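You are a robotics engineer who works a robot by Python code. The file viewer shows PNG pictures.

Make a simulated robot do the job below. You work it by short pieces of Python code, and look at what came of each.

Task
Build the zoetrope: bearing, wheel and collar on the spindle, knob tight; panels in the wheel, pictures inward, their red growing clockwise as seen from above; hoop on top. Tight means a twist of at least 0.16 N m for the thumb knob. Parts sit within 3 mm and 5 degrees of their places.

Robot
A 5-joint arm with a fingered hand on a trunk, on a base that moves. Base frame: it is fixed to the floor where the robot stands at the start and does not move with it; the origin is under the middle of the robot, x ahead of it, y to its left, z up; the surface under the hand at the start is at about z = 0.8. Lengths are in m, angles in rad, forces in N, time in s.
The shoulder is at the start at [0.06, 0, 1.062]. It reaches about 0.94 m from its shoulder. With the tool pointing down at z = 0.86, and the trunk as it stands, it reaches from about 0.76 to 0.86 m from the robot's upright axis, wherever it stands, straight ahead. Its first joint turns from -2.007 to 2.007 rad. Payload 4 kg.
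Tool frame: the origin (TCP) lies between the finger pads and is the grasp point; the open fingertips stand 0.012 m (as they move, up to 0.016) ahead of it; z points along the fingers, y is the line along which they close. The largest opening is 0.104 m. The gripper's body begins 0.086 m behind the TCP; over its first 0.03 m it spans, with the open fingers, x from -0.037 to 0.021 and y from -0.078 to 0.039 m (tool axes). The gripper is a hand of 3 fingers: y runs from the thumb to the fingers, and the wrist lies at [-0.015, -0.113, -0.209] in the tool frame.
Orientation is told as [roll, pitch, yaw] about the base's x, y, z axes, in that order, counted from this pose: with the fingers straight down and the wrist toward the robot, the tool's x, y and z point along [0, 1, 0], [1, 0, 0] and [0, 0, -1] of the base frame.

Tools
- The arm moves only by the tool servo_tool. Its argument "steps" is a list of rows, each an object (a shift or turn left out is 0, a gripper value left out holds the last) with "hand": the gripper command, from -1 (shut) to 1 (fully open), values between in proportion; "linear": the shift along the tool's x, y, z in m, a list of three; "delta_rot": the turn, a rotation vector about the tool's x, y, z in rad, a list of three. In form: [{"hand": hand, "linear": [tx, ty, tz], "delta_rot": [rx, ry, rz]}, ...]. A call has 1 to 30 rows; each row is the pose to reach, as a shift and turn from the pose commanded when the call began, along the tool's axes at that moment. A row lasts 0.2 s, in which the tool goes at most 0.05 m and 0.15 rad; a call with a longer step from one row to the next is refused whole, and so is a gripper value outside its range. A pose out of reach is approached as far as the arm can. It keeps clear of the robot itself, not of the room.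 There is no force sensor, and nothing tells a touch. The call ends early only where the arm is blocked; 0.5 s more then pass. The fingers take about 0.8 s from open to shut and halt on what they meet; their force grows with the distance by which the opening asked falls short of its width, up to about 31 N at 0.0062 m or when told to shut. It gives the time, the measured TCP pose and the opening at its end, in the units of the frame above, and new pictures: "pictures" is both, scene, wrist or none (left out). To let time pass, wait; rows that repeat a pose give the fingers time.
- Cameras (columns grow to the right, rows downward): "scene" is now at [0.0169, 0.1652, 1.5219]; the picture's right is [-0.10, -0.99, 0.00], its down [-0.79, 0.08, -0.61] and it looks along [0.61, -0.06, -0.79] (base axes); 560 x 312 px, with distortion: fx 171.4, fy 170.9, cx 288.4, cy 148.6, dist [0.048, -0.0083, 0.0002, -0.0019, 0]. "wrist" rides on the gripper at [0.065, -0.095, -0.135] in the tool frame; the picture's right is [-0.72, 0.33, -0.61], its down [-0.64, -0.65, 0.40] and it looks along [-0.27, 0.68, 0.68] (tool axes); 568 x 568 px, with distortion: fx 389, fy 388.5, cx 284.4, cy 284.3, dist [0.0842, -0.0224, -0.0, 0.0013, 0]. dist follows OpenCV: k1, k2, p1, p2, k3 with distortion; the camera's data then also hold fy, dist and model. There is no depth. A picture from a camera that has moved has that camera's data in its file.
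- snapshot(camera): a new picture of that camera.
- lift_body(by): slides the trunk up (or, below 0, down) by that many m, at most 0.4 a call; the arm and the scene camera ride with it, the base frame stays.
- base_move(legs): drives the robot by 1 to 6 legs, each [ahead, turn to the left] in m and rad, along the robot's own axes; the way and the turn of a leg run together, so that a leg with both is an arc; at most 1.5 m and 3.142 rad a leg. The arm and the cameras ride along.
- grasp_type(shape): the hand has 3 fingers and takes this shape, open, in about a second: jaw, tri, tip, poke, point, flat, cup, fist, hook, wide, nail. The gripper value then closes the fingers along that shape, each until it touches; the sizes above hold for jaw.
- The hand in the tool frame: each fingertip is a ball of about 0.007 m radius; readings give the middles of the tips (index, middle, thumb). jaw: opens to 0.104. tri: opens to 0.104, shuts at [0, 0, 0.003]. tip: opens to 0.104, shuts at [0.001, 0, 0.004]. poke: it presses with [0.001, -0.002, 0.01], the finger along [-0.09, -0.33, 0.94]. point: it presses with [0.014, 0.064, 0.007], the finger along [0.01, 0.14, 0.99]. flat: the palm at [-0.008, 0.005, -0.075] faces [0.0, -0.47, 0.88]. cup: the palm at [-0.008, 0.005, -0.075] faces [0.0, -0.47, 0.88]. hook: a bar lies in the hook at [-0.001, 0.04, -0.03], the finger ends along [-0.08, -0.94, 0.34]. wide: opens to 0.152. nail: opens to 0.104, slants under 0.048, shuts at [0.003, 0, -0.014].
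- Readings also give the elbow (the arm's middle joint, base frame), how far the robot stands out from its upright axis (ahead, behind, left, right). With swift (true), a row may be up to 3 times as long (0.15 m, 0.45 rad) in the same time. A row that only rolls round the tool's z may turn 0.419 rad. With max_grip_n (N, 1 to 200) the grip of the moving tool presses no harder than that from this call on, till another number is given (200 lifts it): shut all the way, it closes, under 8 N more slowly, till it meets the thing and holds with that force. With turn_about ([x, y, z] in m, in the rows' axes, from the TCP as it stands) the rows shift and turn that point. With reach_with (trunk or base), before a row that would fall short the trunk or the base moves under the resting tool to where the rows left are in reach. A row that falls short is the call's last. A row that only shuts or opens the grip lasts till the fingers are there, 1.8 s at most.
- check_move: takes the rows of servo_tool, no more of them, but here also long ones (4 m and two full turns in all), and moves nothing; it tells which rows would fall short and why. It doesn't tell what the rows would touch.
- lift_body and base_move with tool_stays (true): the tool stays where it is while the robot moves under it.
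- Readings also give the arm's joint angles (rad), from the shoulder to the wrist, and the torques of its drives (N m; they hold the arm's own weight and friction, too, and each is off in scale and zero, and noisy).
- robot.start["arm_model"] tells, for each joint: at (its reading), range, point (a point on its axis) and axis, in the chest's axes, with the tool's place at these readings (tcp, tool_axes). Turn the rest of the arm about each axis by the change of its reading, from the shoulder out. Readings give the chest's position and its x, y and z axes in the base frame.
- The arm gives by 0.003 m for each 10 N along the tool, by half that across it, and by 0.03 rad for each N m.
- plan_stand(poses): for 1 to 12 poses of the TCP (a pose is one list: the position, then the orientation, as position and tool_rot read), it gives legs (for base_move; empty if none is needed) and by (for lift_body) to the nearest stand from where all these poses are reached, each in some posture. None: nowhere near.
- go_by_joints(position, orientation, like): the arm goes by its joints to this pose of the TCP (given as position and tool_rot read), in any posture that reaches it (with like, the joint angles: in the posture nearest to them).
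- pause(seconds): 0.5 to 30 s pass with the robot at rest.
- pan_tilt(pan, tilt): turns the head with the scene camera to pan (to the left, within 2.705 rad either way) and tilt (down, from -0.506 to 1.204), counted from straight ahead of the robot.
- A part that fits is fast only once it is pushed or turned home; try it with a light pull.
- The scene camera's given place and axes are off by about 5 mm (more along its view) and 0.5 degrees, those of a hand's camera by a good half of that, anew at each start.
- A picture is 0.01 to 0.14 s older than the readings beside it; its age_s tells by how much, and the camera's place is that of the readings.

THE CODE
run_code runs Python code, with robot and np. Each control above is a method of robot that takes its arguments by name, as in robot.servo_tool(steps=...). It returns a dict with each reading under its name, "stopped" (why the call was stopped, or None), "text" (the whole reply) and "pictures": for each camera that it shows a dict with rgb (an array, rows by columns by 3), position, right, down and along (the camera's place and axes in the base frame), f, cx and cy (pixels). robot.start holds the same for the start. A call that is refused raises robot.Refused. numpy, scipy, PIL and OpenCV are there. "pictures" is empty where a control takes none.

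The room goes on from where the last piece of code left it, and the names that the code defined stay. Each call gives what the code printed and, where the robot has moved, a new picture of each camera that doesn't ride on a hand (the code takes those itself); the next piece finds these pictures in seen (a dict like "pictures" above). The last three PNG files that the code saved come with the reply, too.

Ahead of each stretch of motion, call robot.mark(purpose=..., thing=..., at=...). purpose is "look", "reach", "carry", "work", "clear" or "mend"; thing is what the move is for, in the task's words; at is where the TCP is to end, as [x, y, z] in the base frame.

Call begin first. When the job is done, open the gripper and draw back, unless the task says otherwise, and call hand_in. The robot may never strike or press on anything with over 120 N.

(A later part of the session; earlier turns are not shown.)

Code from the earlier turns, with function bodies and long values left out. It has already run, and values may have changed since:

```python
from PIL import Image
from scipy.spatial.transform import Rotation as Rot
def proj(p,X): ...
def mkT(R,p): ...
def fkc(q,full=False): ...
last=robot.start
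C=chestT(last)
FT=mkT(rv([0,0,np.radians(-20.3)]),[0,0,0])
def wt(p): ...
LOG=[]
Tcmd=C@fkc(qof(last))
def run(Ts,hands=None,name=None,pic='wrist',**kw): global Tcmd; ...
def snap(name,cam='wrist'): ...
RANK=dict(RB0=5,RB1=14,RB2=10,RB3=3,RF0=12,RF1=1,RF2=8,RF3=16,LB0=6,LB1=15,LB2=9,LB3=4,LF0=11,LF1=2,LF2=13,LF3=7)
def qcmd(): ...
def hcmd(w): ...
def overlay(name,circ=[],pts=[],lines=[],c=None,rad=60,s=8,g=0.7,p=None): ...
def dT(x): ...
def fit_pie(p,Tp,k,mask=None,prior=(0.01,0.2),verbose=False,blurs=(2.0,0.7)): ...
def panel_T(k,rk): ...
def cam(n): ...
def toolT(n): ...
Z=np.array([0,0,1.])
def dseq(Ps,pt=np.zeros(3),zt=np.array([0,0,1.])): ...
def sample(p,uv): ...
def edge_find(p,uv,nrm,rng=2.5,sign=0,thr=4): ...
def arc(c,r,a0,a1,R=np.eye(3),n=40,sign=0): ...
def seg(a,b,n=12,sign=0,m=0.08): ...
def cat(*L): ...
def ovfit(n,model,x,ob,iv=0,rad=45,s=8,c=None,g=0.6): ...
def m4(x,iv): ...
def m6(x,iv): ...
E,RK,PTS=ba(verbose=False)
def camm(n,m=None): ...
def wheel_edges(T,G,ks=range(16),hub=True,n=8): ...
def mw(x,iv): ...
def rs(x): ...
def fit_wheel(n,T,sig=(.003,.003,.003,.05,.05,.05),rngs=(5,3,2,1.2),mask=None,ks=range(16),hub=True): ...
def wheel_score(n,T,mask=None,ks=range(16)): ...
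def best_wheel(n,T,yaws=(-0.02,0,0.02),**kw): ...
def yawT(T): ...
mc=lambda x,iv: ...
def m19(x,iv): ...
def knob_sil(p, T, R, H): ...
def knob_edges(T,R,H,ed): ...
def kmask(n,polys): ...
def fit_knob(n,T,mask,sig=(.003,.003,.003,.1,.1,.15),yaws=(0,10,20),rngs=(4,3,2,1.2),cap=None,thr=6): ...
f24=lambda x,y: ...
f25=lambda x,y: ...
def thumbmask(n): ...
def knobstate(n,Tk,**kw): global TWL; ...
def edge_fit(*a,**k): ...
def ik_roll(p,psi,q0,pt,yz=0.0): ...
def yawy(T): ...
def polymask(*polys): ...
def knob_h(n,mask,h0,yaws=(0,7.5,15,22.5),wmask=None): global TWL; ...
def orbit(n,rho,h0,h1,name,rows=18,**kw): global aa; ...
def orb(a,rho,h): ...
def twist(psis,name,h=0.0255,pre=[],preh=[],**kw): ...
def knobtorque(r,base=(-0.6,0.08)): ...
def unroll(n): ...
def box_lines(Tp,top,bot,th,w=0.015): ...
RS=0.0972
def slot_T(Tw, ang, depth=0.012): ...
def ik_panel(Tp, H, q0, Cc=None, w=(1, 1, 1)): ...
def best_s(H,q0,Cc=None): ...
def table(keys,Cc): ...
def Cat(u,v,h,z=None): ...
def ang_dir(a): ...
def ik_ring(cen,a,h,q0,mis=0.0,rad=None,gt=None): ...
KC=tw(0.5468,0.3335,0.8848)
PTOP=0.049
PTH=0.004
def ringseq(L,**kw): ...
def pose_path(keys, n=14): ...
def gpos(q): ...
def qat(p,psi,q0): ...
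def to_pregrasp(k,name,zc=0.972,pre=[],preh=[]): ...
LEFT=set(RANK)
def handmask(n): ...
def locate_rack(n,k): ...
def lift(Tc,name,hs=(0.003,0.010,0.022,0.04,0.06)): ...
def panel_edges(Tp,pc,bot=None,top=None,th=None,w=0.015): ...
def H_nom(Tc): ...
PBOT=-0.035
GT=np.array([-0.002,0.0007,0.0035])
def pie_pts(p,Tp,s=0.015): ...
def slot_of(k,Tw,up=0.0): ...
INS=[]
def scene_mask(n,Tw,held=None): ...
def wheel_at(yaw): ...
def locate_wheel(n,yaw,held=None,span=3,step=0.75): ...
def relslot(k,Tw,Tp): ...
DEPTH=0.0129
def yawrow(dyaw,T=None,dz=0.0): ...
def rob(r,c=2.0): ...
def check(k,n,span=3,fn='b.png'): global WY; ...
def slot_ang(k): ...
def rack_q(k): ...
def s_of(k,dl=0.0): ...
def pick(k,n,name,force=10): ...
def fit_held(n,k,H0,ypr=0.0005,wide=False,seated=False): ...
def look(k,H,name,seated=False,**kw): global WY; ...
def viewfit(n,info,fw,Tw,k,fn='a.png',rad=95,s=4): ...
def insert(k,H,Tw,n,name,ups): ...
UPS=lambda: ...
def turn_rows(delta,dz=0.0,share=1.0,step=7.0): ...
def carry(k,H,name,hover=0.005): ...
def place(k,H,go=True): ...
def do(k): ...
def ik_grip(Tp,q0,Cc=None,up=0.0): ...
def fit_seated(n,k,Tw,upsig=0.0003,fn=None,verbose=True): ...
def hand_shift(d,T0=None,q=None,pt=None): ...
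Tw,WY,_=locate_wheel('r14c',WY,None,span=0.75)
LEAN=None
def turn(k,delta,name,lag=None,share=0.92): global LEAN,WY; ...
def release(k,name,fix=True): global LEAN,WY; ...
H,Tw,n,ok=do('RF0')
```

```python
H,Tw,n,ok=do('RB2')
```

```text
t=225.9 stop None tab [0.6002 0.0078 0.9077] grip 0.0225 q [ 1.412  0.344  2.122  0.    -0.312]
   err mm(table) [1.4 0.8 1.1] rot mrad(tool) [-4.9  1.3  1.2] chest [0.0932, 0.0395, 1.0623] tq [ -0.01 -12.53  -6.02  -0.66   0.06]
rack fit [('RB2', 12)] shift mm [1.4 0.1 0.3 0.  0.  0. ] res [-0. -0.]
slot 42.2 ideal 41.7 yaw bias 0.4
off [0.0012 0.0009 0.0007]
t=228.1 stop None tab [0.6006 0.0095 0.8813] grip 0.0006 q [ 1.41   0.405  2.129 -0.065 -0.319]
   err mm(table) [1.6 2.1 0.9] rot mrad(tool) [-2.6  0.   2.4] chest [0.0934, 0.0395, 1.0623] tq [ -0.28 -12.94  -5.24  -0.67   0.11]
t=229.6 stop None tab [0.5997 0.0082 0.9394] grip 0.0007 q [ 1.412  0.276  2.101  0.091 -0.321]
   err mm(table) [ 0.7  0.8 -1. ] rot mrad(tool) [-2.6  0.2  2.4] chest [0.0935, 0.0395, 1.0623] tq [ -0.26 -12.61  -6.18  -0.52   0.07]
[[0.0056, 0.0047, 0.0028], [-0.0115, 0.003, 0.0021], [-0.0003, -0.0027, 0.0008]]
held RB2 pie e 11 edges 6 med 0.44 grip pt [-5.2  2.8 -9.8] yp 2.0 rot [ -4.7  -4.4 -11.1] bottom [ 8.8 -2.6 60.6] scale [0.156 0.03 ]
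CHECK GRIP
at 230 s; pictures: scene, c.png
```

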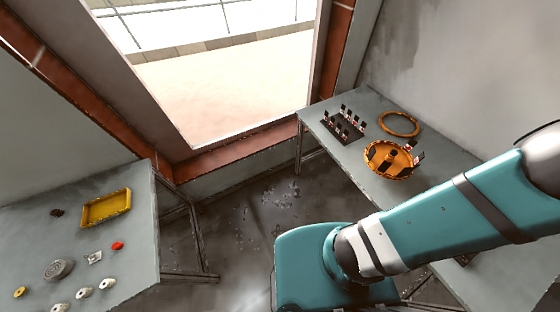

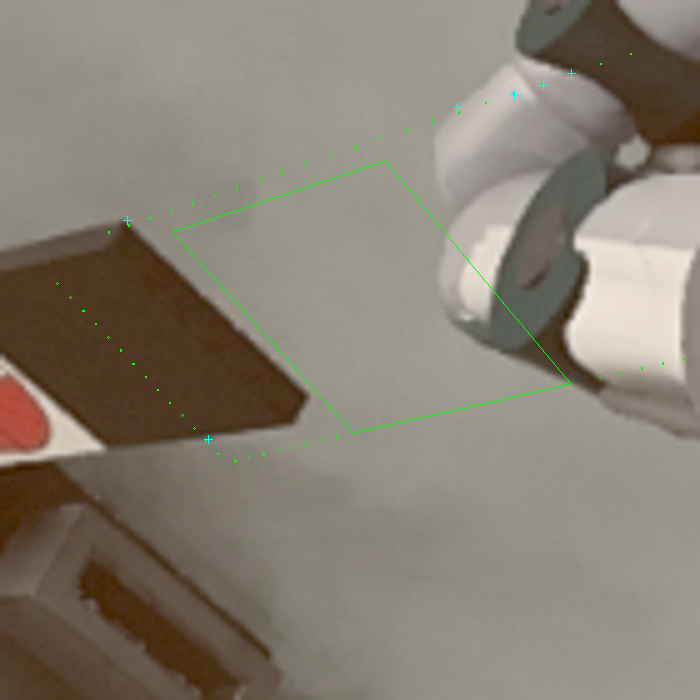

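```python
a=np.hstack([cam('p10a')['rgb'],cam('p10b')['rgb']])
Image.fromarray((255*(a/255.)**0.75).astype(np.uint8)).resize((1704,852),Image.LANCZOS).save('a.png')
print(type(LOG),len(LOG))
for r in LOG[-3:]:
    print({k:v for k,v in r.items() if k not in ('pictures',)} if isinstance(r,dict) else r)
```

```text
<class 'list'> 107
('p10a', {'stopped': None, 'text': "clock: 225.9\nposition: [0.5656, -0.2009, 0.9077]\ntool_rot: [-0.193, -0.005, -0.341]\ngrip_width: 0.0225\nshape: jaw\nfingertips: [[0.0058, 0.0181, 0.0036], [-0.011, 0.018, 0.0044], [-0.0004, -0.019, 0.0031]]\njoint angles: [1.412, 0.344, 0.0, 2.122, 0.0, 0.0, -0.312]\njoint torques: [-0.01, -12.53, 0.0, -6.02, -0.11, -0.66, 0.06]\nelbow: [0.2574, 0.0034, 1.3723]\njoints allow a turn about the tool's z of: [0.0, 0.0]\ntrunk travel left (down, up): [-0.575, 0.415]\nrobot x, y, heading: [0.0929, 0.044, 0.823]\nstands out: [0.286, 0.286, 0.326, 0.568]\nchest position: [0.0932, 0.0395, 1.0623]\nchest axes: [[0.6803, 0.7329, 0.0001], [-0.7329, 0.6803, -0.0001], [-0.0001, 0.0, 1.0]]\nhead pan, tilt: [-0.101, 0.909]", 'clock': 225.9, 'position': [0.5656, -0.2009, 0.9077], 'tool_rot': [-0.193, -0.005, -0.341], 'grip_width': 0.0225, 'shape': 'jaw', 'fingertips': [[0.0058, 0.0181, 0.0036], [-0.011, 0.018, 0.0044], [-0.0004, -0.019, 0.0031]], 'joint angles': [1.412, 0.344, 0.0, 2.122, 0.0, 0.0, -0.312], 'joint torques': [-0.01, -12.53, 0.0, -6.02, -0.11, -0.66, 0.06], 'elbow': [0.2574, 0.0034, 1.3723], "joints allow a turn about the tool's z of": [0.0, 0.0], 'trunk travel left (down, up)': [-0.575, 0.415], 'robot x, y, heading': [0.0929, 0.044, 0.823], 'stands out': [0.286, 0.286, 0.326, 0.568], 'chest position': [0.0932, 0.0395, 1.0623], 'chest axes': [[0.6803, 0.7329, 0.0001], [-0.7329, 0.6803, -0.0001], [-0.0001,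 0.0, 1.0]], 'head pan, tilt': [-0.101, 0.909]}, array([[ 0.3279,  0.9425, -0.0645,  0.564 ],
       [ 0.9247, -0.3342, -0.182 , -0.2011],
       [-0.1931, -0.    , -0.9812,  0.9066],
       [ 0.    ,  0.    ,  0.    ,  1.    ]]))
(None, {'stopped': None, 'text': "clock: 228.1\nposition: [0.5666, -0.1995, 0.8813]\ntool_rot: [-0.199, -0.003, -0.335]\ngrip_width: 0.0006\nshape: jaw\nfingertips: [[0.0061, 0.0065, 0.004], [-0.0109, 0.0054, 0.0043], [-0.0007, -0.0094, 0.0029]]\njoint angles: [1.41, 0.405, 0.0, 2.129, 0.0, -0.065, -0.319]\njoint torques: [-0.28, -12.94, -0.12, -5.24, -0.03, -0.67, 0.11]\nelbow: [0.2748, -0.0111, 1.3607]\njoints allow a turn about the tool's z of: [0.0, 0.0]\ntrunk travel left (down, up): [-0.575, 0.415]\nrobot x, y, heading: [0.0929, 0.044, 0.823]\nstands out: [0.286, 0.286, 0.326, 0.559]\nchest position: [0.0934, 0.0395, 1.0623]\nchest axes: [[0.6803, 0.7329, 0.0], [-0.7329, 0.6803, 0.0001], [0.0, 0.0, 1.0]]\nhead pan, tilt: [-0.101, 0.909]", 'clock': 228.1, 'position': [0.5666, -0.1995, 0.8813], 'tool_rot': [-0.199, -0.003, -0.335], 'grip_width': 0.0006, 'shape': 'jaw', 'fingertips': [[0.0061, 0.0065, 0.004], [-0.0109, 0.0054, 0.0043], [-0.0007, -0.0094, 0.0029]], 'joint angles': [1.41, 0.405, 0.0, 2.129, 0.0, -0.065, -0.319], 'joint torques': [-0.28, -12.94, -0.12, -5.24, -0.03, -0.67, 0.11], 'elbow': [0.2748, -0.0111, 1.3607], "joints allow a turn about the tool's z of": [0.0, 0.0], 'trunk travel left (down, up)': [-0.575, 0.415], 'robot x, y, heading': [0.0929, 0.044, 0.823], 'stands out': [0.286, 0.286, 0.326, 0.559], 'chest position': [0.0934, 0.0395, 1.0623], 'chest axes': [[0.6803, 0.7329, 0.0], [-0.7329, 0.6803, 0.0001], [0.0, 0.0, 1.0]], 'head pan, tilt': [-0.101, 0.909]}, array([[ 0.3206,  0.945 , -0.0647,  0.5644],
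       [ 0.9264, -0.3271, -0.1868, -0.2009],
       [-0.1977, -0.    , -0.9803,  0.8804],
       [ 0.    ,  0.    ,  0.    ,  1.    ]]))
('p10b', {'stopped': None, 'text': "clock: 229.6\nposition: [0.5653, -0.2004, 0.9394]\ntool_rot: [-0.199, -0.003, -0.335]\ngrip_width: 0.0007\nshape: jaw\nfingertips: [[0.0056, 0.0047, 0.0028], [-0.0115, 0.003, 0.0021], [-0.0003, -0.0027, 0.0008]]\njoint angles: [1.412, 0.276, 0.0, 2.101, 0.0, 0.091, -0.321]\njoint torques: [-0.26, -12.61, -0.09, -6.18, -0.01, -0.52, 0.07]\nelbow: [0.2397, 0.0138, 1.3795]\njoints allow a turn about the tool's z of: [0.0, 0.0]\ntrunk travel left (down, up): [-0.575, 0.415]\nrobot x, y, heading: [0.0929, 0.044, 0.823]\nstands out: [0.286, 0.286, 0.326, 0.557]\nchest position: [0.0935, 0.0395, 1.0623]\nchest axes: [[0.6803, 0.7329, -0.0001], [-0.7329, 0.6803, 0.0002], [0.0002, -0.0001, 1.0]]\nhead pan, tilt: [-0.101, 0.909]", 'clock': 229.6, 'position': [0.5653, -0.2004, 0.9394], 'tool_rot': [-0.199, -0.003, -0.335], 'grip_width': 0.0007, 'shape': 'jaw', 'fingertips': [[0.0056, 0.0047, 0.0028], [-0.0115, 0.003, 0.0021], [-0.0003, -0.0027, 0.0008]], 'joint angles': [1.412, 0.276, 0.0, 2.101, 0.0, 0.091, -0.321], 'joint torques': [-0.26, -12.61, -0.09, -6.18, -0.01, -0.52, 0.07], 'elbow': [0.2397, 0.0138, 1.3795], "joints allow a turn about the tool's z of": [0.0, 0.0], 'trunk travel left (down, up)': [-0.575, 0.415], 'robot x, y, heading': [0.0929, 0.044, 0.823], 'stands out': [0.286, 0.286, 0.326, 0.557], 'chest position': [0.0935, 0.0395, 1.0623], 'chest axes': [[0.6803, 0.7329, -0.0001], [-0.7329, 0.6803, 0.0002], [0.0002, -0.0001, 1.0]], 'head pan, tilt': [-0.101, 0.909]}, array([[ 0.3206,  0.945 , -0.0647,  0.5644],
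       [ 0.9263, -0.3271, -0.187 , -0.2009],
       [-0.1979, -0.    , -0.9802,  0.9404],
       [ 0.    ,  0.    ,  0.    ,  1.    ]]))
at 230 s; pictures: a.png
```

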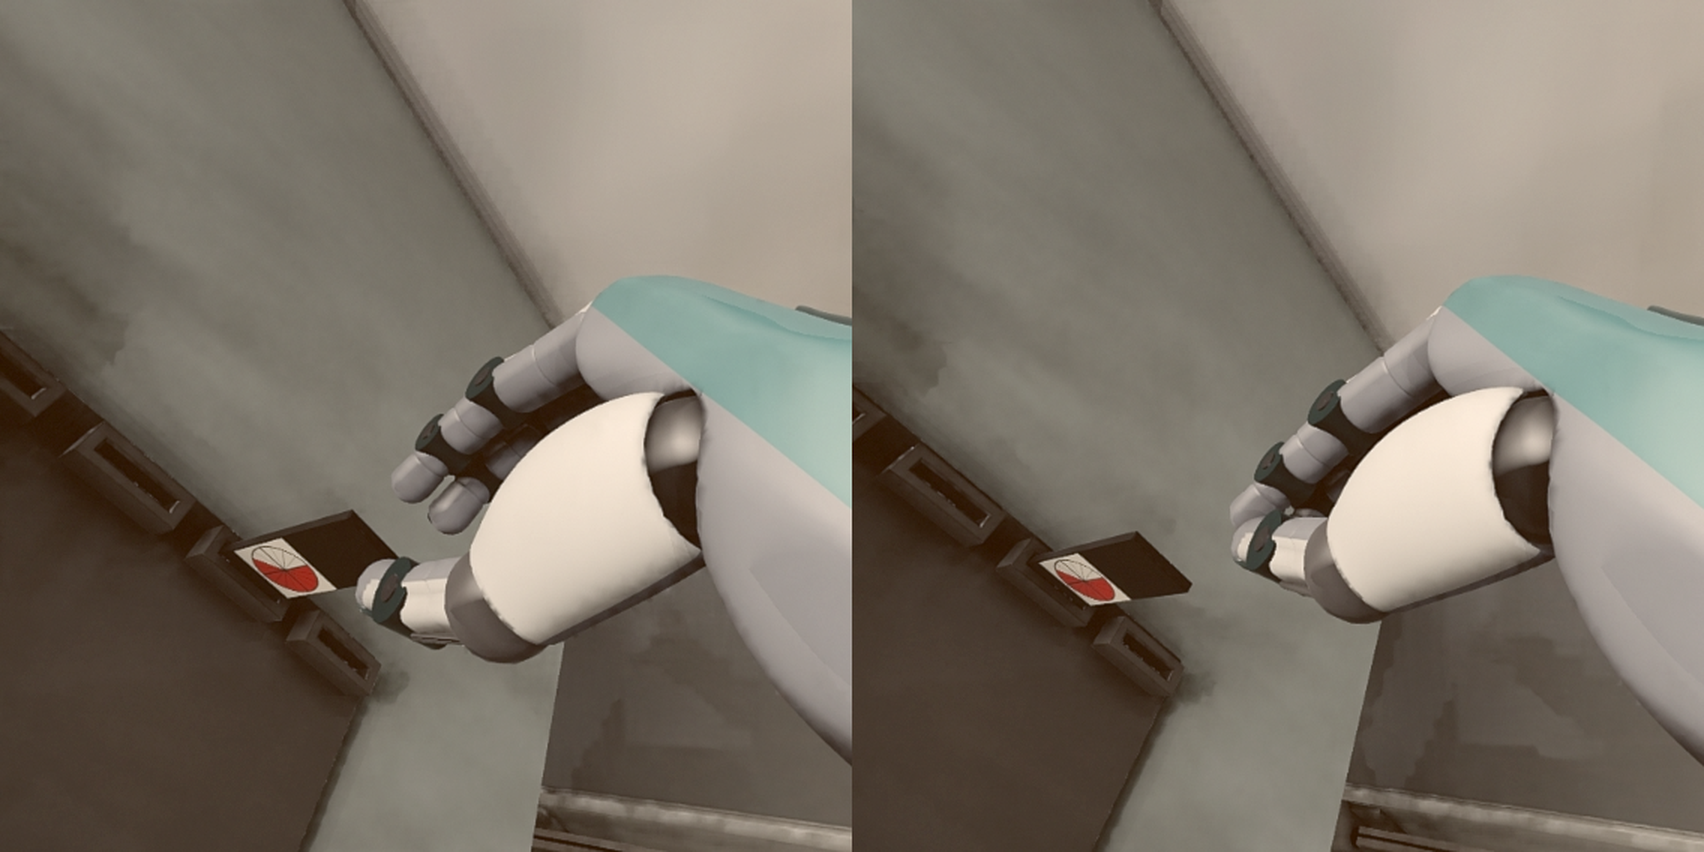

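```python
LEFT.add('RB2')
k='RB2';Tn=panel_T(k,RK)
res_={}
for n in ('p10a','p10b'):
    p=cam(n);Tf,e=fit_pie(p,Tn,RANK[k],mask=handmask(n),prior=(0.004,0.06))
    D=np.linalg.inv(Tn)@Tf;print(n,'e',e,'shift',np.round(D[:3,3]*1e3,1),'rot',np.round(np.degrees(Rot.from_matrix(D[:3,:3]).as_rotvec()),1))
    res_[n]=Tf
ims=[]
for n in ('p10a','p10b'):
    p=cam(n);L=[]
    for j in ('RB0','RB1','RB2','RB3'):
        L+=[proj(p,l) for l in box_lines(panel_T(j,RK),PTOP if j==k else PBOT+DEPTH+0.0001,PBOT+DEPTH,PTH)]
    ims.append(overlay(n,circ=[],pts=[],lines=L,c=(165,375),rad=120,s=4,g=.5))
Image.fromarray(np.hstack(ims)).save('a.png')
# where were the tips on the panel when shut
r=LOG[-2][1];Tm=mkT(np.eye(3),r['position']);Tm[:3,:3]=LOG[-2][2][:3,:3]
for t in r['fingertips']: print(np.round((np.linalg.inv(Tn)@Tm@np.r_[t,1])[:3]*1e3,1))
print(RK)
for i,l in enumerate(LOG):
    r=l[1]
    if l[0] is None and r['grip_width']<0.004 and r['position'][2]<0.89 and i>70: print(i,r['clock'],r['position'],r['fingertips'],r['joint torques'])
```

```text
p10a e 11.677095315538914 shift [ 2.4 -1.9 -0.7] rot [-0.3 -0.2  0.1]
p10b e 12.138129871458515 shift [ 1.6 -1.4  0.2] rot [1.3 0.1 0. ]
[-9.1 35.1 -8.2]
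[ 7.6 38.2 -7.2]
[-2.5 37.5  7.6]
[0.4744 0.5945 0.3335 0.2163 0.0561 0.0135 0.8411]
76 164.9 [0.4716, -0.1076, 0.8823] [[0.0063, 0.0067, 0.0038], [-0.0107, 0.0089, 0.0041], [0.0001, -0.0081, 0.0034]] [-0.47, -7.89, -0.21, -4.77, -0.01, -0.69, 0.09]
83 179.6 [0.435, -0.2139, 0.8814] [[0.0062, 0.0061, 0.0039], [-0.0101, 0.0067, 0.0035], [0.0002, -0.0078, 0.0033]] [-0.65, -9.79, -0.48, -4.49, -0.05, -0.65, 0.04]
90 196.6 [0.5849, -0.1484, 0.8825] [[0.0059, 0.0059, 0.0044], [-0.0109, 0.005, 0.004], [-0.0004, -0.0089, 0.0018]] [-0.44, -13.17, -0.15, -5.5, -0.01, -0.55, 0.12]
98 213.3 [0.491, -0.0548, 0.8825] [[0.0074, 0.0048, 0.0058], [-0.011, 0.0057, 0.0043], [-0.0001, -0.0092, 0.0026]] [0.15, -8.01, -0.23, -4.5, -0.07, -0.57, 0.06]
105 228.1 [0.5666, -0.1995, 0.8813] [[0.0061, 0.0065, 0.004], [-0.0109, 0.0054, 0.0043], [-0.0007, -0.0094, 0.0029]] [-0.28, -12.94, -0.12, -5.24, -0.03, -0.67, 0.11]
at 230 s; pictures: a.png
```

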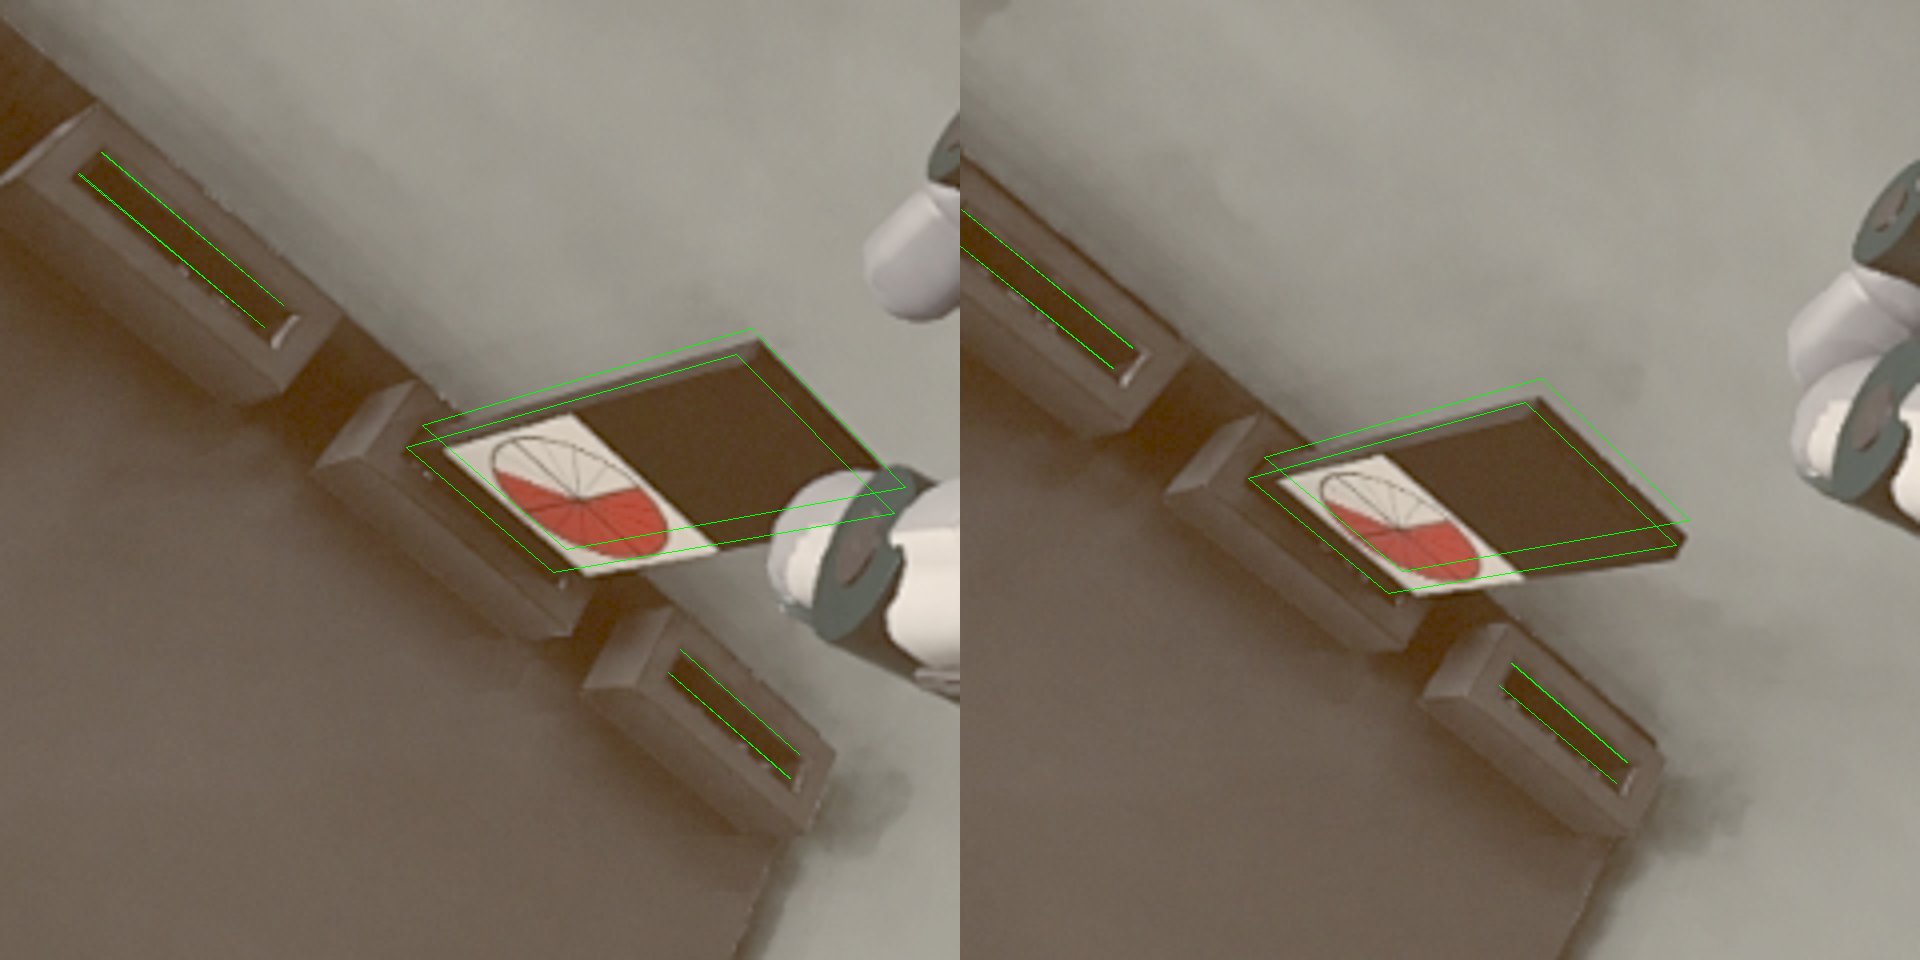

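```python
k='RB2'
Tg_old=LOG[-2][2].copy()
U=FT[:3,0];V=FT[:3,1]
d0=0.0009*U-0.0008*V
Ts=[hand_shift(d0+u*Z,T0=Tg_old) for u in (0.048,0.030,0.014,0.004,0,0)]
robot.mark(purpose='mend',thing='panel with 10 red sectors',at=list(map(float,Ts[-1][:3,3])))
r=run(Ts,[hcmd(0.018)]*5+[-1],name='p10g',max_grip_n=15);print(r['fingertips'])
def rack_lean(n,k):
    Tn=panel_T(k,RK);H0=np.linalg.inv(toolT(n))@Tn
    H,info=fit_held(n,k,H0,seated=True,wide=True)
    D=np.linalg.inv(Tn)@toolT(n)@H
    print('in rack: shift',np.round(D[:3,3]*1e3,1),'rot',np.round(np.degrees(Rot.from_matrix(D[:3,:3]).as_rotvec()),1))
    Image.fromarray(overlay(n,circ=info['circ'],pts=info['pts'],lines=info['lines'],c=(225,380),rad=80,s=5,g=.55)).save('c.png')
    return H,D
H,D=rack_lean('p10g',k)
```

```text
t=232.1 stop None tab [0.6012 0.0084 0.8817] grip 0.0004 q [ 1.412  0.407  2.128 -0.066 -0.321]
   err mm(table) [1.3 1.8 1.3] rot mrad(tool) [-2.6  0.2  2.4] chest [0.0934, 0.0395, 1.0623] tq [ -0.52 -13.33  -5.36  -0.65   0.11]
[[0.0057, 0.0055, 0.0046], [-0.0111, 0.0067, 0.0039], [-0.0002, -0.0083, 0.0031]]
held RB2 pie e 13 edges 20 med 0.07 grip pt [-0.6  0.   2.9] yp 0.1 rot [  0.3  -0.  -11.1] bottom [13.3  0.3 73.5] scale [-0.001 -0.001]
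in rack: shift [ 0.4 -0.4  0.5] rot [0.4 0.2 0.3]
at 232 s; pictures: scene, c.png
```

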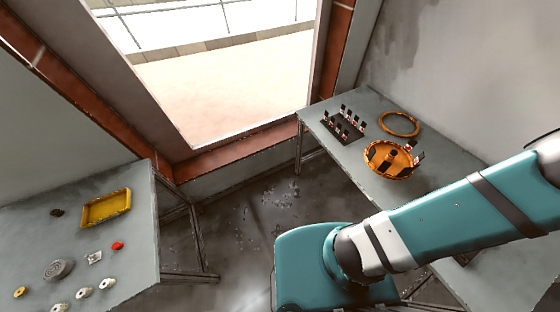

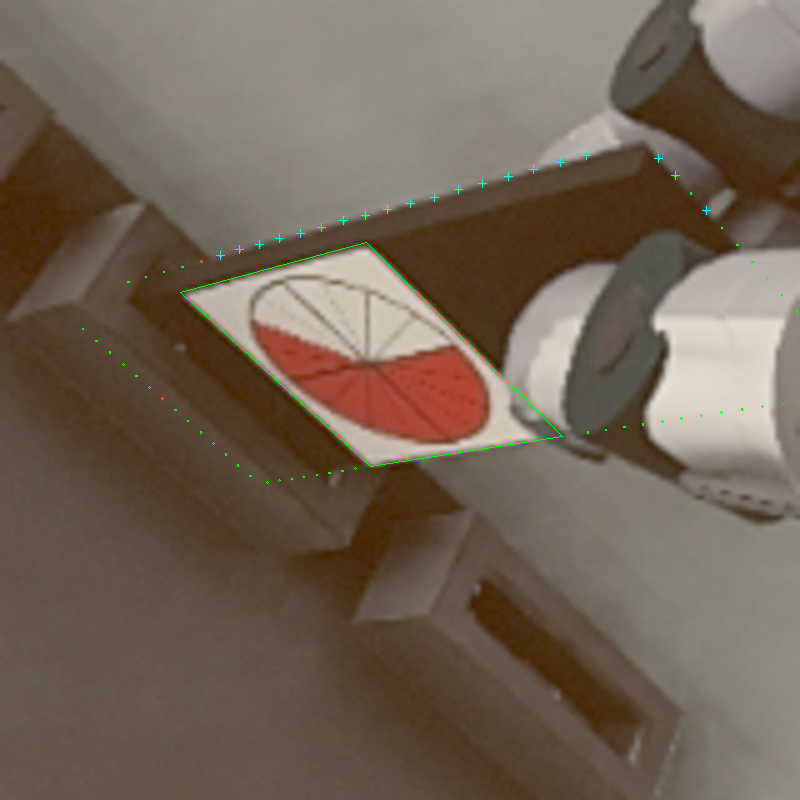

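```python
def lift2(k,D,name):
    Tn=panel_T(k,RK);rx=Rot.from_matrix(D[:3,:3]).as_rotvec()[0]
    rad=Tcmd[:3,3]-(C@[0.06,0,0,1])[:3];rad[2]=0;rad/=np.linalg.norm(rad)
    d=-Tn[:3,2]*np.clip(0.8*rx*0.072,-0.0015,0.0015)
    Ts=[hand_shift(d+rad*f*0.0009+u*Z) for u,f in ((0.003,0.8),(0.010,1),(0.022,1),(0.04,1),(0.06,1))]
    robot.mark(purpose='carry',thing='panel with %d red sectors'%RANK[k],at=list(map(float,KC+ang_dir(slot_ang(k))*RS+0.05*Z)))
    r=run(Ts,name=name);print(r['fingertips'])
lift2(k,D,'p10b')
H,info=fit_held('p10b',k,H,wide=True)
Image.fromarray(overlay('p10b',circ=info['circ'],pts=info['pts'],lines=info['lines'],c=(235,380),rad=70,s=5,g=.55)).save('c.png')
```

```text
t=233.6 stop None tab [0.6019 0.0077 0.9405] grip 0.0004 q [ 1.412  0.279  2.094  0.094 -0.321]
   err mm(table) [0.8 1.3 0.1] rot mrad(tool) [-2.6  0.9  2.4] chest [0.0935, 0.0394, 1.0623] tq [ -0.35 -12.15  -6.89  -0.56   0.07]
[[0.0051, 0.0048, 0.0033], [-0.0114, 0.0069, 0.0029], [-0.0002, -0.0083, 0.0031]]
held RB2 pie e 13 edges 49 med 0.07 grip pt [-0.7 -0.   2.6] yp -0.1 rot [ -2.2   0.4 -10.3] bottom [12.1 -2.8 73.4] scale [-0.    -0.002]
at 234 s; pictures: scene, c.png
```

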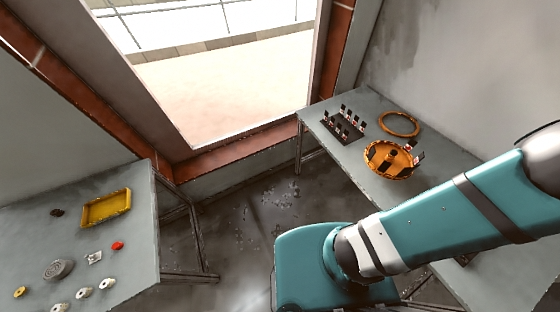

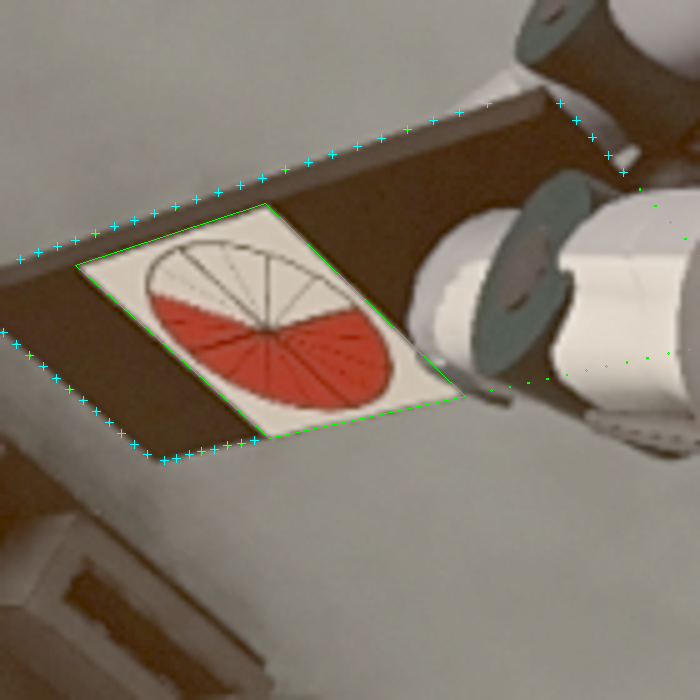

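```python
LEFT.discard(k)
def pick(k,n,name,force=15):
    Tp=locate_rack(n,k);T=toolT(n)
    o=(T@np.r_[GT,1])[:3]-(Tcmd@np.r_[GT,1])[:3]
    dl=float(np.clip((slot_ang(k)-s_of(k))/1.2,-3,3));print('slot %.1f ideal %.1f yaw bias %.1f'%(slot_ang(k),s_of(k),dl))
    Tc=panel_T(k,RK)@dT([0,0,0,0,np.radians(dl),0]);Tc[:3,3]=Tp[:3,3]-o-0.0009*Tp[:3,2];print('off',FT[:3,:3].T@(panel_T(k,RK)[:3,3]-Tc[:3,3]))
    q=qcmd();Ts=[]
    for u in (0.014,0.004,0,0): q,e=ik_grip(Tc,q,up=u);Ts.append(C@fkc(q))
    r=run(Ts,[hcmd(0.018)]*3+[-1],name=name+'g',max_grip_n=force);print(r['fingertips'])
    H,D=rack_lean(name+'g',k)
    lift2(k,D,name);LEFT.discard(k)
    H,info=fit_held(name,k,H,wide=True)
    Image.fromarray(overlay(name,circ=info['circ'],pts=info['pts'],lines=info['lines'],c=(235,380),rad=70,s=5,g=.55)).save('c.png')
    return H,info
H,Tw,n,ok=place(k,H)
```

```text
planned rot err [-0.1 -0.7  0.9] best s 39.9 slot at 42.2
t=237.4 stop None tab [0.6166 0.401  0.9511] grip 0.0004 q [ 0.698  0.417  1.864  0.154 -0.3  ]
   err mm(table) [0.9 1.6 0.7] rot mrad(tool) [-2.   1.9  3.4] chest [0.0932, 0.0395, 1.0623] tq [ -0.9  -14.42  -6.9   -0.73   0.09]
held RB2 pie e 9 edges 21 med 0.11 grip pt [-2.2  0.1  3. ] yp 0.4 rot [ -3.1   4.2 -10.4] bottom [10.6 -4.3 73.7] scale [0.002 0.   ]
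wheel yaw -182.97 centre [0.5469 0.3339 0.8854] tilt [0.0028 0.0059] score 61/86 [46, 50, 60, 60, 38]
panel rel seat: bottom (along, up, inward) mm [ 1.1 17.3  2.1] top [ 0.  17.3  0.9] rot deg [-0.8  3.   0.8]
rot err [ 0.1  0.6 -0.8] off [0.0011 0.0012 0.0011]
t=238.8 stop None tab [0.6177 0.4004 0.9338] grip 0.0004 q [ 0.703  0.442  1.89   0.079 -0.255]
   err mm(table) [1.  1.6 0.6] rot mrad(tool) [-5.3 -2.9 -2.9] chest [0.0934, 0.0396, 1.0623] tq [ -0.59 -14.89  -6.52  -0.73   0.13]
held RB2 pie e 8 edges 20 med 0.10 grip pt [-2.2  0.1  3.1] yp 0.4 rot [ -3.7   4.2 -10.5] bottom [10.7 -4.9 73.7] scale [0.002 0.001]
wheel yaw -183.02 centre [0.5469 0.3337 0.885 ] tilt [0.0002 0.0007] score 61/88 [50, 60, 61, 59, 37]
panel rel seat: bottom (along, up, inward) mm [ 0.7 -0.3 -0.2] top [ 1.6 -0.3 -0.2] rot deg [ 0.   0.6 -0.7]
SEATED
at 239 s; pictures: scene, a.png
```

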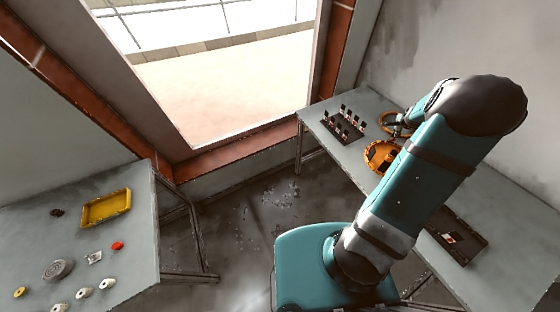

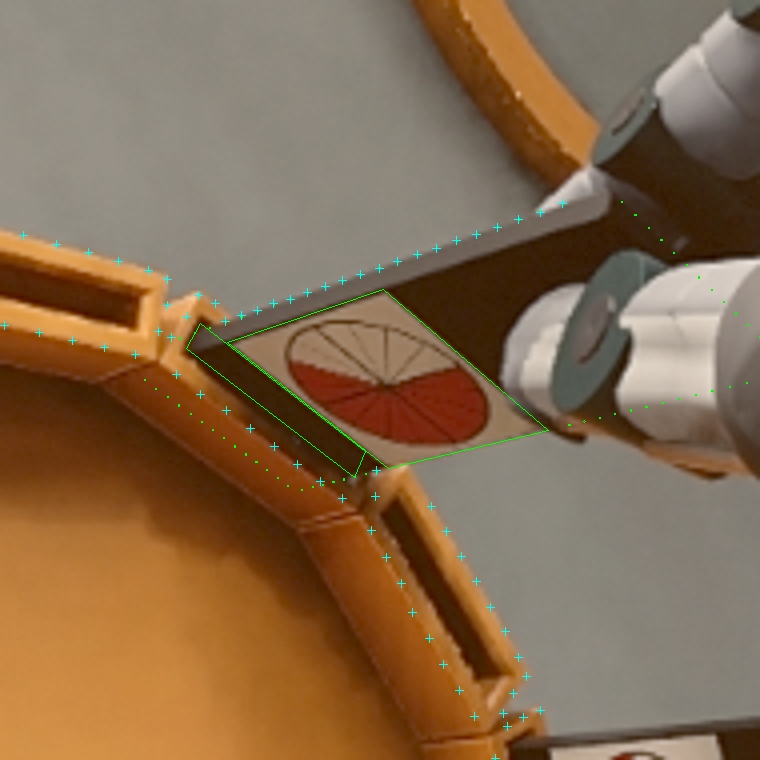

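```python
turn('RB2',46.3-slot_ang('RF2'),'t10')
release('RB2','r10')
print(WY, slot_ang('RF2'))
```

```text
phi -9 -> 17 q [ 0.87  0.42  1.98 -0.02  0.43]
t=240.9 stop None tab [0.6439 0.3287 0.9342] grip 0.0004 q [ 0.869  0.417  1.977 -0.014  0.433]
   err mm(table) [ 1.3 -0.2  1.2] rot mrad(tool) [-3.3  2.8  1.3] chest [0.0933, 0.0397, 1.0623] tq [  0.09 -14.35  -6.    -0.71   0.1 ]
[[0.0057, 0.0043, 0.0031], [-0.0105, 0.0073, 0.003], [-0.0008, -0.0106, 0.0042]]
wheel yaw -223.69 centre [0.5459 0.3336 0.8857] tilt [ 0.0056 -0.0044] score 77/96 [25, 30, 38, 38, 48, 73, 77, 73, 43, 39, 28, 28, 26]
turn error 0.0
seated 10 pie e 12 edges 15 bottom [-0.8 -0.2 -0.5] top [ 6.9 -0.6  2.3] rot [ 2.   0.9 -5.2] pie res 2.0
set upright by [0.0019 0.0035 0.    ]
t=243.0 stop None tab [0.6461 0.334  0.9634] grip 0.0236 q [0.864 0.37  1.95  0.059 0.436]
   err mm(table) [1.5 1.6 0.4] rot mrad(tool) [-4.7 -1.  -4.4] chest [0.0935, 0.0396, 1.0623] tq [ -0.53 -13.7   -6.9   -0.67   0.11]
wheel yaw -222.66 centre [0.5464 0.3321 0.885 ] tilt [0.0045 0.0034] score 76/93 [46, 55, 76, 73, 41]
seated 10 pie e 11 edges 22 bottom [-0.  -1.3 -0.4] top [ 0.8 -1.3 -0.2] rot [ 0.2  0.1 -0.6] pie res 1.2
-222.6598180431793 47.340181956820686
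at 243 s; pictures: scene, a.png, b.png
```

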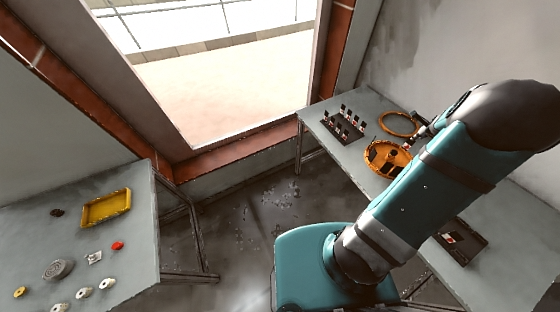

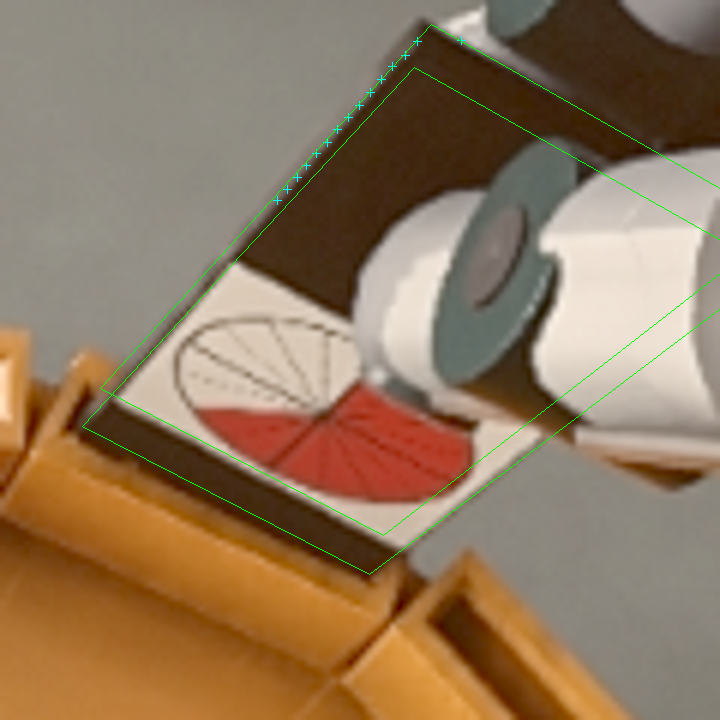

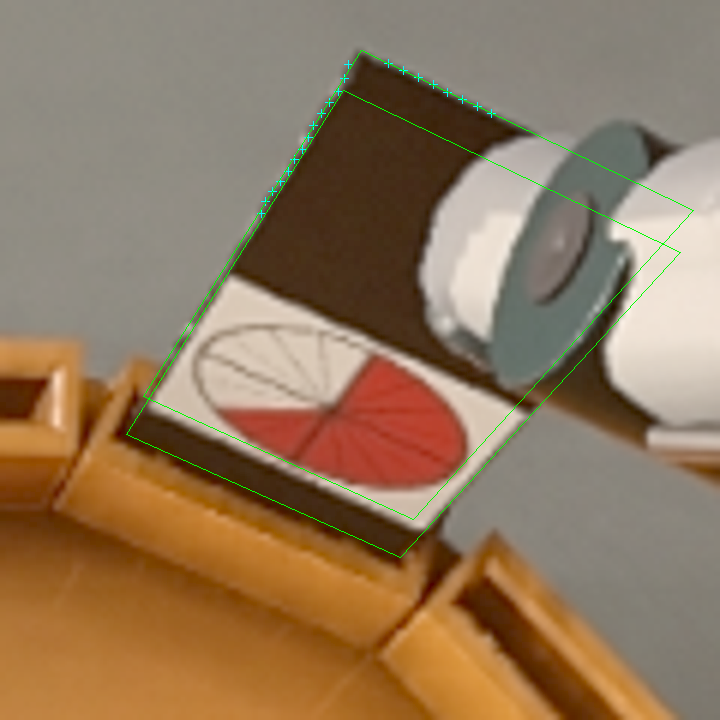

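```python
pick.__defaults__=(12,)
H,Tw,n,ok=do('RF2')
```

```text
t=245.9 stop None tab [0.479  0.0074 0.9043] grip 0.0236 q [ 1.475  0.087  2.512 -0.143 -0.391]
   err mm(table) [ 0.3  1.9 -2.2] rot mrad(tool) [-0.7  4.7  1.4] chest [0.0933, 0.0396, 1.0623] tq [-0.22 -8.52 -5.43 -0.53  0.06]
rack fit [('RF2', 11)] shift mm [-0.1  0.  -0.1  0.   0.   0. ] res [-0.  0.]
slot 47.3 ideal 46.5 yaw bias 0.7
off [-0.0001  0.0027 -0.0011]
t=248.3 stop None tab [0.4808 0.0067 0.8822] grip 0.0007 q [ 1.477  0.171  2.517 -0.236 -0.414]
   err mm(table) [0.6 2.6 0.1] rot mrad(tool) [-0.8  3.8  0.8] chest [0.0933, 0.0396, 1.0623] tq [-0.68 -9.13 -4.66 -0.59  0.09]
[[0.0048, 0.0067, 0.0034], [-0.0111, 0.0073, 0.0041], [-0.0001, -0.0073, 0.0032]]
held RF2 pie e 14 edges 9 med 0.08 grip pt [-0.5  1.   3.4] yp 1.1 rot [ -1.3  -1.3 -14.7] bottom [17.8 -0.4 73. ] scale [ 0.001 -0.   ]
in rack: shift [ 0.5  0.4 -0.2] rot [-1.  -0.7  0.2]
t=249.8 stop None tab [0.4823 0.0058 0.9417] grip 0.0006 q [ 1.477 -0.012  2.48  -0.016 -0.414]
   err mm(table) [ 2.2  1.9 -0.4] rot mrad(tool) [-0.8  4.4  0.8] chest [0.0934, 0.0395, 1.0623] tq [-0.16 -7.05 -6.04 -0.64  0.07]
[[0.0062, 0.0063, 0.0044], [-0.0111, 0.0073, 0.0041], [-0.0001, -0.0073, 0.0032]]
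held RF2 pie e 13 edges 42 med 0.27 grip pt [0.2 0.6 2.7] yp 1.0 rot [ -2.1  -0.5 -15.5] bottom [19.4 -2.  72.1] scale [ 0.    -0.003]
planned rot err [-0.  -0.3  0.4] best s 46.4 slot at 47.3
t=253.7 stop None tab [0.612  0.4056 0.9508] grip 0.0017 q [ 0.679  0.405  1.887  0.12  -0.421]
   err mm(table) [2.1 1.6 0.1] rot mrad(tool) [-1.8  0.8  3. ] chest [0.0933, 0.0396, 1.0623] tq [ -0.63 -14.93  -6.57  -0.59   0.12]
held RF2 pie e 9 edges 21 med 0.08 grip pt [0.  0.9 3.1] yp 1.2 rot [ -3.5  -2.4 -15.2] bottom [19.  -3.  72.5] scale [-0.001 -0.   ]
wheel yaw -222.79 centre [0.5469 0.3327 0.8855] tilt [0.001  0.0039] score 59/83 [45, 57, 59, 35, 34]
panel rel seat: bottom (along, up, inward) mm [ 0.6 16.9  0.6] top [-0.1 16.9 -0.7] rot deg [-0.8 -2.4  0.5]
rot err [-0.1 -1.3  1.6] off [0.0022 0.0005 0.0013]
t=254.9 stop None tab [0.6102 0.4066 0.9342] grip 0.0017 q [ 0.674  0.426  1.925  0.038 -0.443]
   err mm(table) [2.3 1.7 0.5] rot mrad(tool) [-2.9 -3.8  0.6] chest [0.0934, 0.0396, 1.0623] tq [ -0.29 -14.82  -6.27  -0.64   0.1 ]
held RF2 pie e 8 edges 22 med 0.12 grip pt [-0.   0.8  3.1] yp 1.1 rot [ -3.1  -2.  -14.9] bottom [18.6 -2.6 72.5] scale [-0.001  0.001]
wheel yaw -222.87 centre [0.5471 0.333  0.8856] tilt [-0.0045  0.0039] score 53/80 [46, 50, 52, 33, 33]
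panel rel seat: bottom (along, up, inward) mm [0.4 0.4 0.1] top [-2.3  0.4  0.6] rot deg [ 0.4 -0.8  1.8]
SEATED
at 255 s; pictures: scene, c.png, a.png
```

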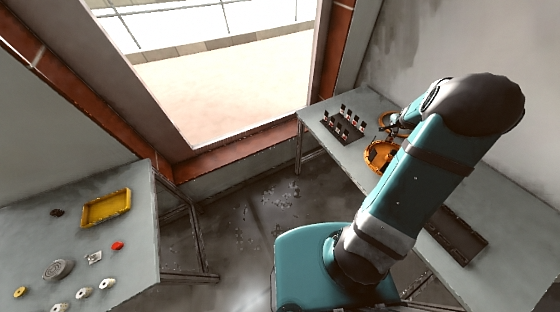

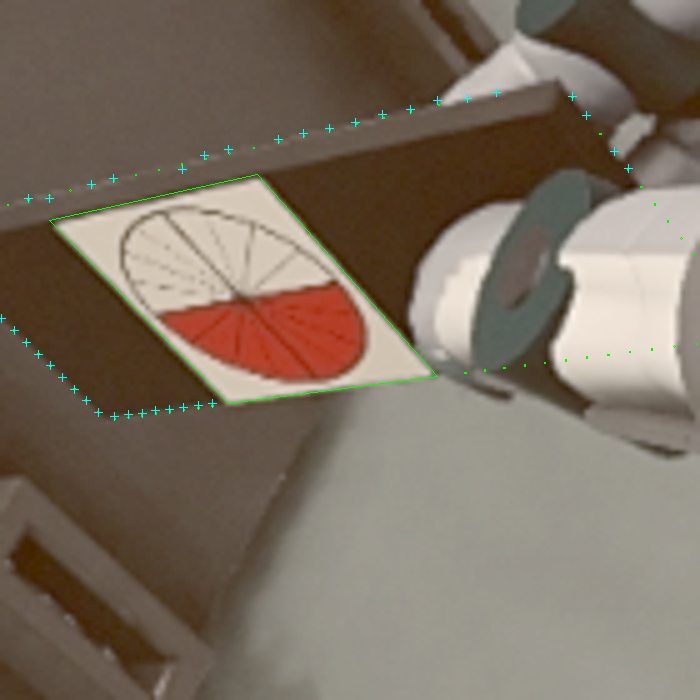

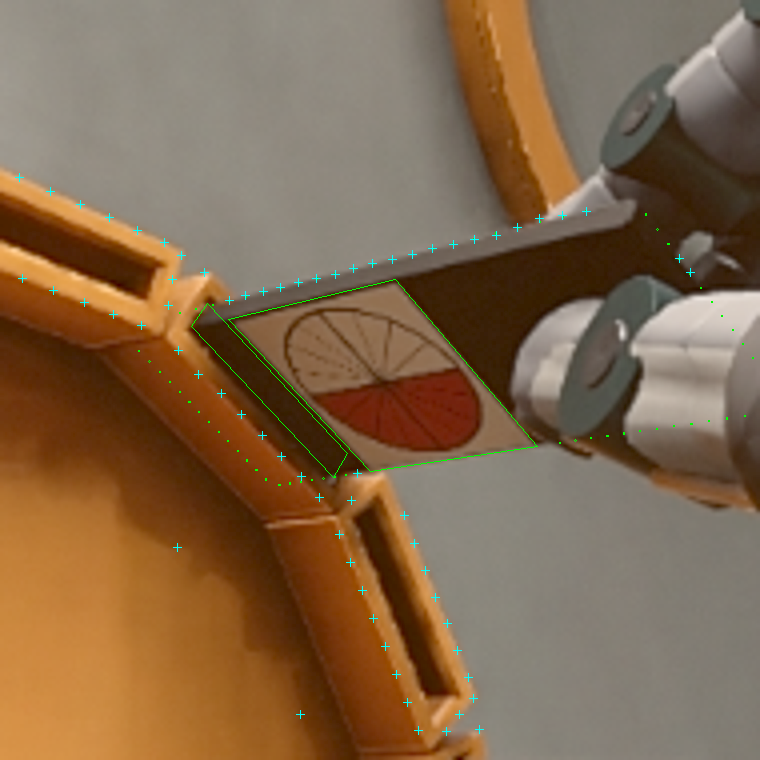

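```python
Wn=(slot_ang('RF2')+22.5*8)%360;print('W now',Wn)
keys=['LF0','LF2','LB1','LF1','LB3','LB0','LF3','LB2']
for (u,v,h) in ((0.07,0.55,70),(0.07,0.52,70),(0.06,0.49,70)):
    print(u,v,h);table(keys,Cat(u,v,h))
print(wt(C[:3,3]), last['stands out'])
```

```text
W now 227.12868069904988
0.07 0.55 70
LF0 11 q [ 1.25  0.17  2.5  -0.18 -0.05] err 0.0000 0.0000 phi -2 s -22.7 W 224.8 [ 1.66  0.54  1.7   0.26 -0.05]
LF2 13 q [ 1.    0.2   2.48 -0.2   0.26] err 0.0000 0.0000 phi 9 s -40.6 W 251.9 [1.73 0.52 1.75 0.21 0.26]
LB1 15 q [ 1.14  0.42  2.1  -0.03  0.08] err 0.0000 0.0000 phi 3 s -30.5 W 307.0 [1.69 0.53 1.71 0.25 0.08]
LF1 2 q [ 1.13  0.18  2.5  -0.18  0.1 ] err 0.0000 0.0000 phi 4 s -31.8 W 13.2 [1.7  0.53 1.71 0.25 0.1 ]
LB3 4 q [ 0.95  0.46  2.05 -0.04  0.32] err 0.0000 0.0000 phi 11 s -44.4 W 45.6 [1.74 0.51 1.77 0.19 0.32]
LB0 6 q [ 1.24  0.42  2.1  -0.02 -0.04] err 0.0000 0.0000 phi -1 s -23.3 W 111.7 [ 1.66  0.54  1.7   0.26 -0.04]
LF3 7 q [ 0.89  0.24  2.45 -0.23  0.41] err 0.0000 0.0000 phi 14 s -49.0 W 108.5 [1.76 0.5  1.8  0.16 0.41]
LB2 9 q [ 1.05  0.44  2.08 -0.03  0.2 ] err 0.0000 0.0000 phi 7 s -37.6 W 164.9 [1.72 0.52 1.73 0.23 0.2 ]
0.07 0.52 70
LF0 11 q [ 1.19  0.18  2.5  -0.18  0.03] err 0.0000 0.0000 phi 1 s -24.5 W 223.0 [1.63 0.5  1.75 0.24 0.03]
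LF2 13 q [ 0.94  0.22  2.47 -0.22  0.34] err 0.0000 0.0000 phi 12 s -42.3 W 250.2 [1.69 0.48 1.82 0.17 0.34]
LB1 15 q [ 1.09  0.43  2.09 -0.03  0.15] err 0.0000 0.0000 phi 5 s -31.3 W 306.2 [1.65 0.5  1.77 0.22 0.15]
LF1 2 q [ 1.06  0.19  2.49 -0.19  0.18] err 0.0000 0.0000 phi 6 s -33.6 W 11.4 [1.66 0.5  1.78 0.21 0.18]
LB3 4 q [ 0.9   0.48  2.03 -0.05  0.38] err 0.0000 0.0000 phi 14 s -45.0 W 45.0 [1.7  0.47 1.84 0.15 0.38]
LB0 6 q [ 1.19  0.42  2.1  -0.02  0.02] err 0.0000 0.0000 phi 1 s -24.2 W 110.8 [1.63 0.51 1.75 0.24 0.02]
LF3 7 q [ 0.83  0.26  2.43 -0.26  0.48] err 0.0000 0.0000 phi 17 s -50.3 W 107.2 [1.72 0.46 1.88 0.1  0.48]
LB2 9 q [ 1.    0.45  2.07 -0.04  0.27] err 0.0000 0.0000 phi 9 s -38.3 W 164.2 [1.68 0.49 1.8  0.19 0.27]
0.06 0.49 70
LF0 11 q [ 1.12  0.2   2.46 -0.17  0.11] err 0.0000 0.0000 phi 4 s -25.7 W 221.8 [1.58 0.5  1.77 0.23 0.11]
LF2 13 q [ 0.89  0.26  2.42 -0.22  0.41] err 0.0000 0.0000 phi 14 s -42.6 W 249.9 [1.64 0.47 1.85 0.14 0.41]
LB1 15 q [ 1.04  0.46  2.04 -0.02  0.21] err 0.0000 0.0000 phi 7 s -31.3 W 306.2 [1.6  0.49 1.79 0.21 0.21]
LF1 2 q [ 1.    0.22  2.44 -0.19  0.26] err 0.0000 0.0000 phi 9 s -34.4 W 10.6 [1.62 0.49 1.8  0.19 0.26]
LB3 4 q [ 0.86  0.52  1.97 -0.04  0.44] err 0.0000 0.0000 phi 16 s -44.4 W 45.6 [1.65 0.46 1.86 0.12 0.44]
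LB0 6 q [ 1.14  0.45  2.06 -0.01  0.09] err 0.0000 0.0000 phi 3 s -24.4 W 110.6 [1.58 0.5  1.76 0.23 0.09]
LF3 7 q [ 0.78  0.31  2.37 -0.26  0.54] err 0.0000 0.0000 phi 20 s -50.2 W 107.3 [1.67 0.44 1.91 0.06 0.54]
LB2 9 q [ 0.95  0.49  2.01 -0.03  0.32] err 0.0000 0.0000 phi 11 s -38.1 W 164.4 [1.63 0.48 1.82 0.17 0.32]
[0.0739 0.0695 1.0623] [0.562, 0.286, 0.326, 0.394]
at 255 s; pictures: none, as the robot has not moved
```

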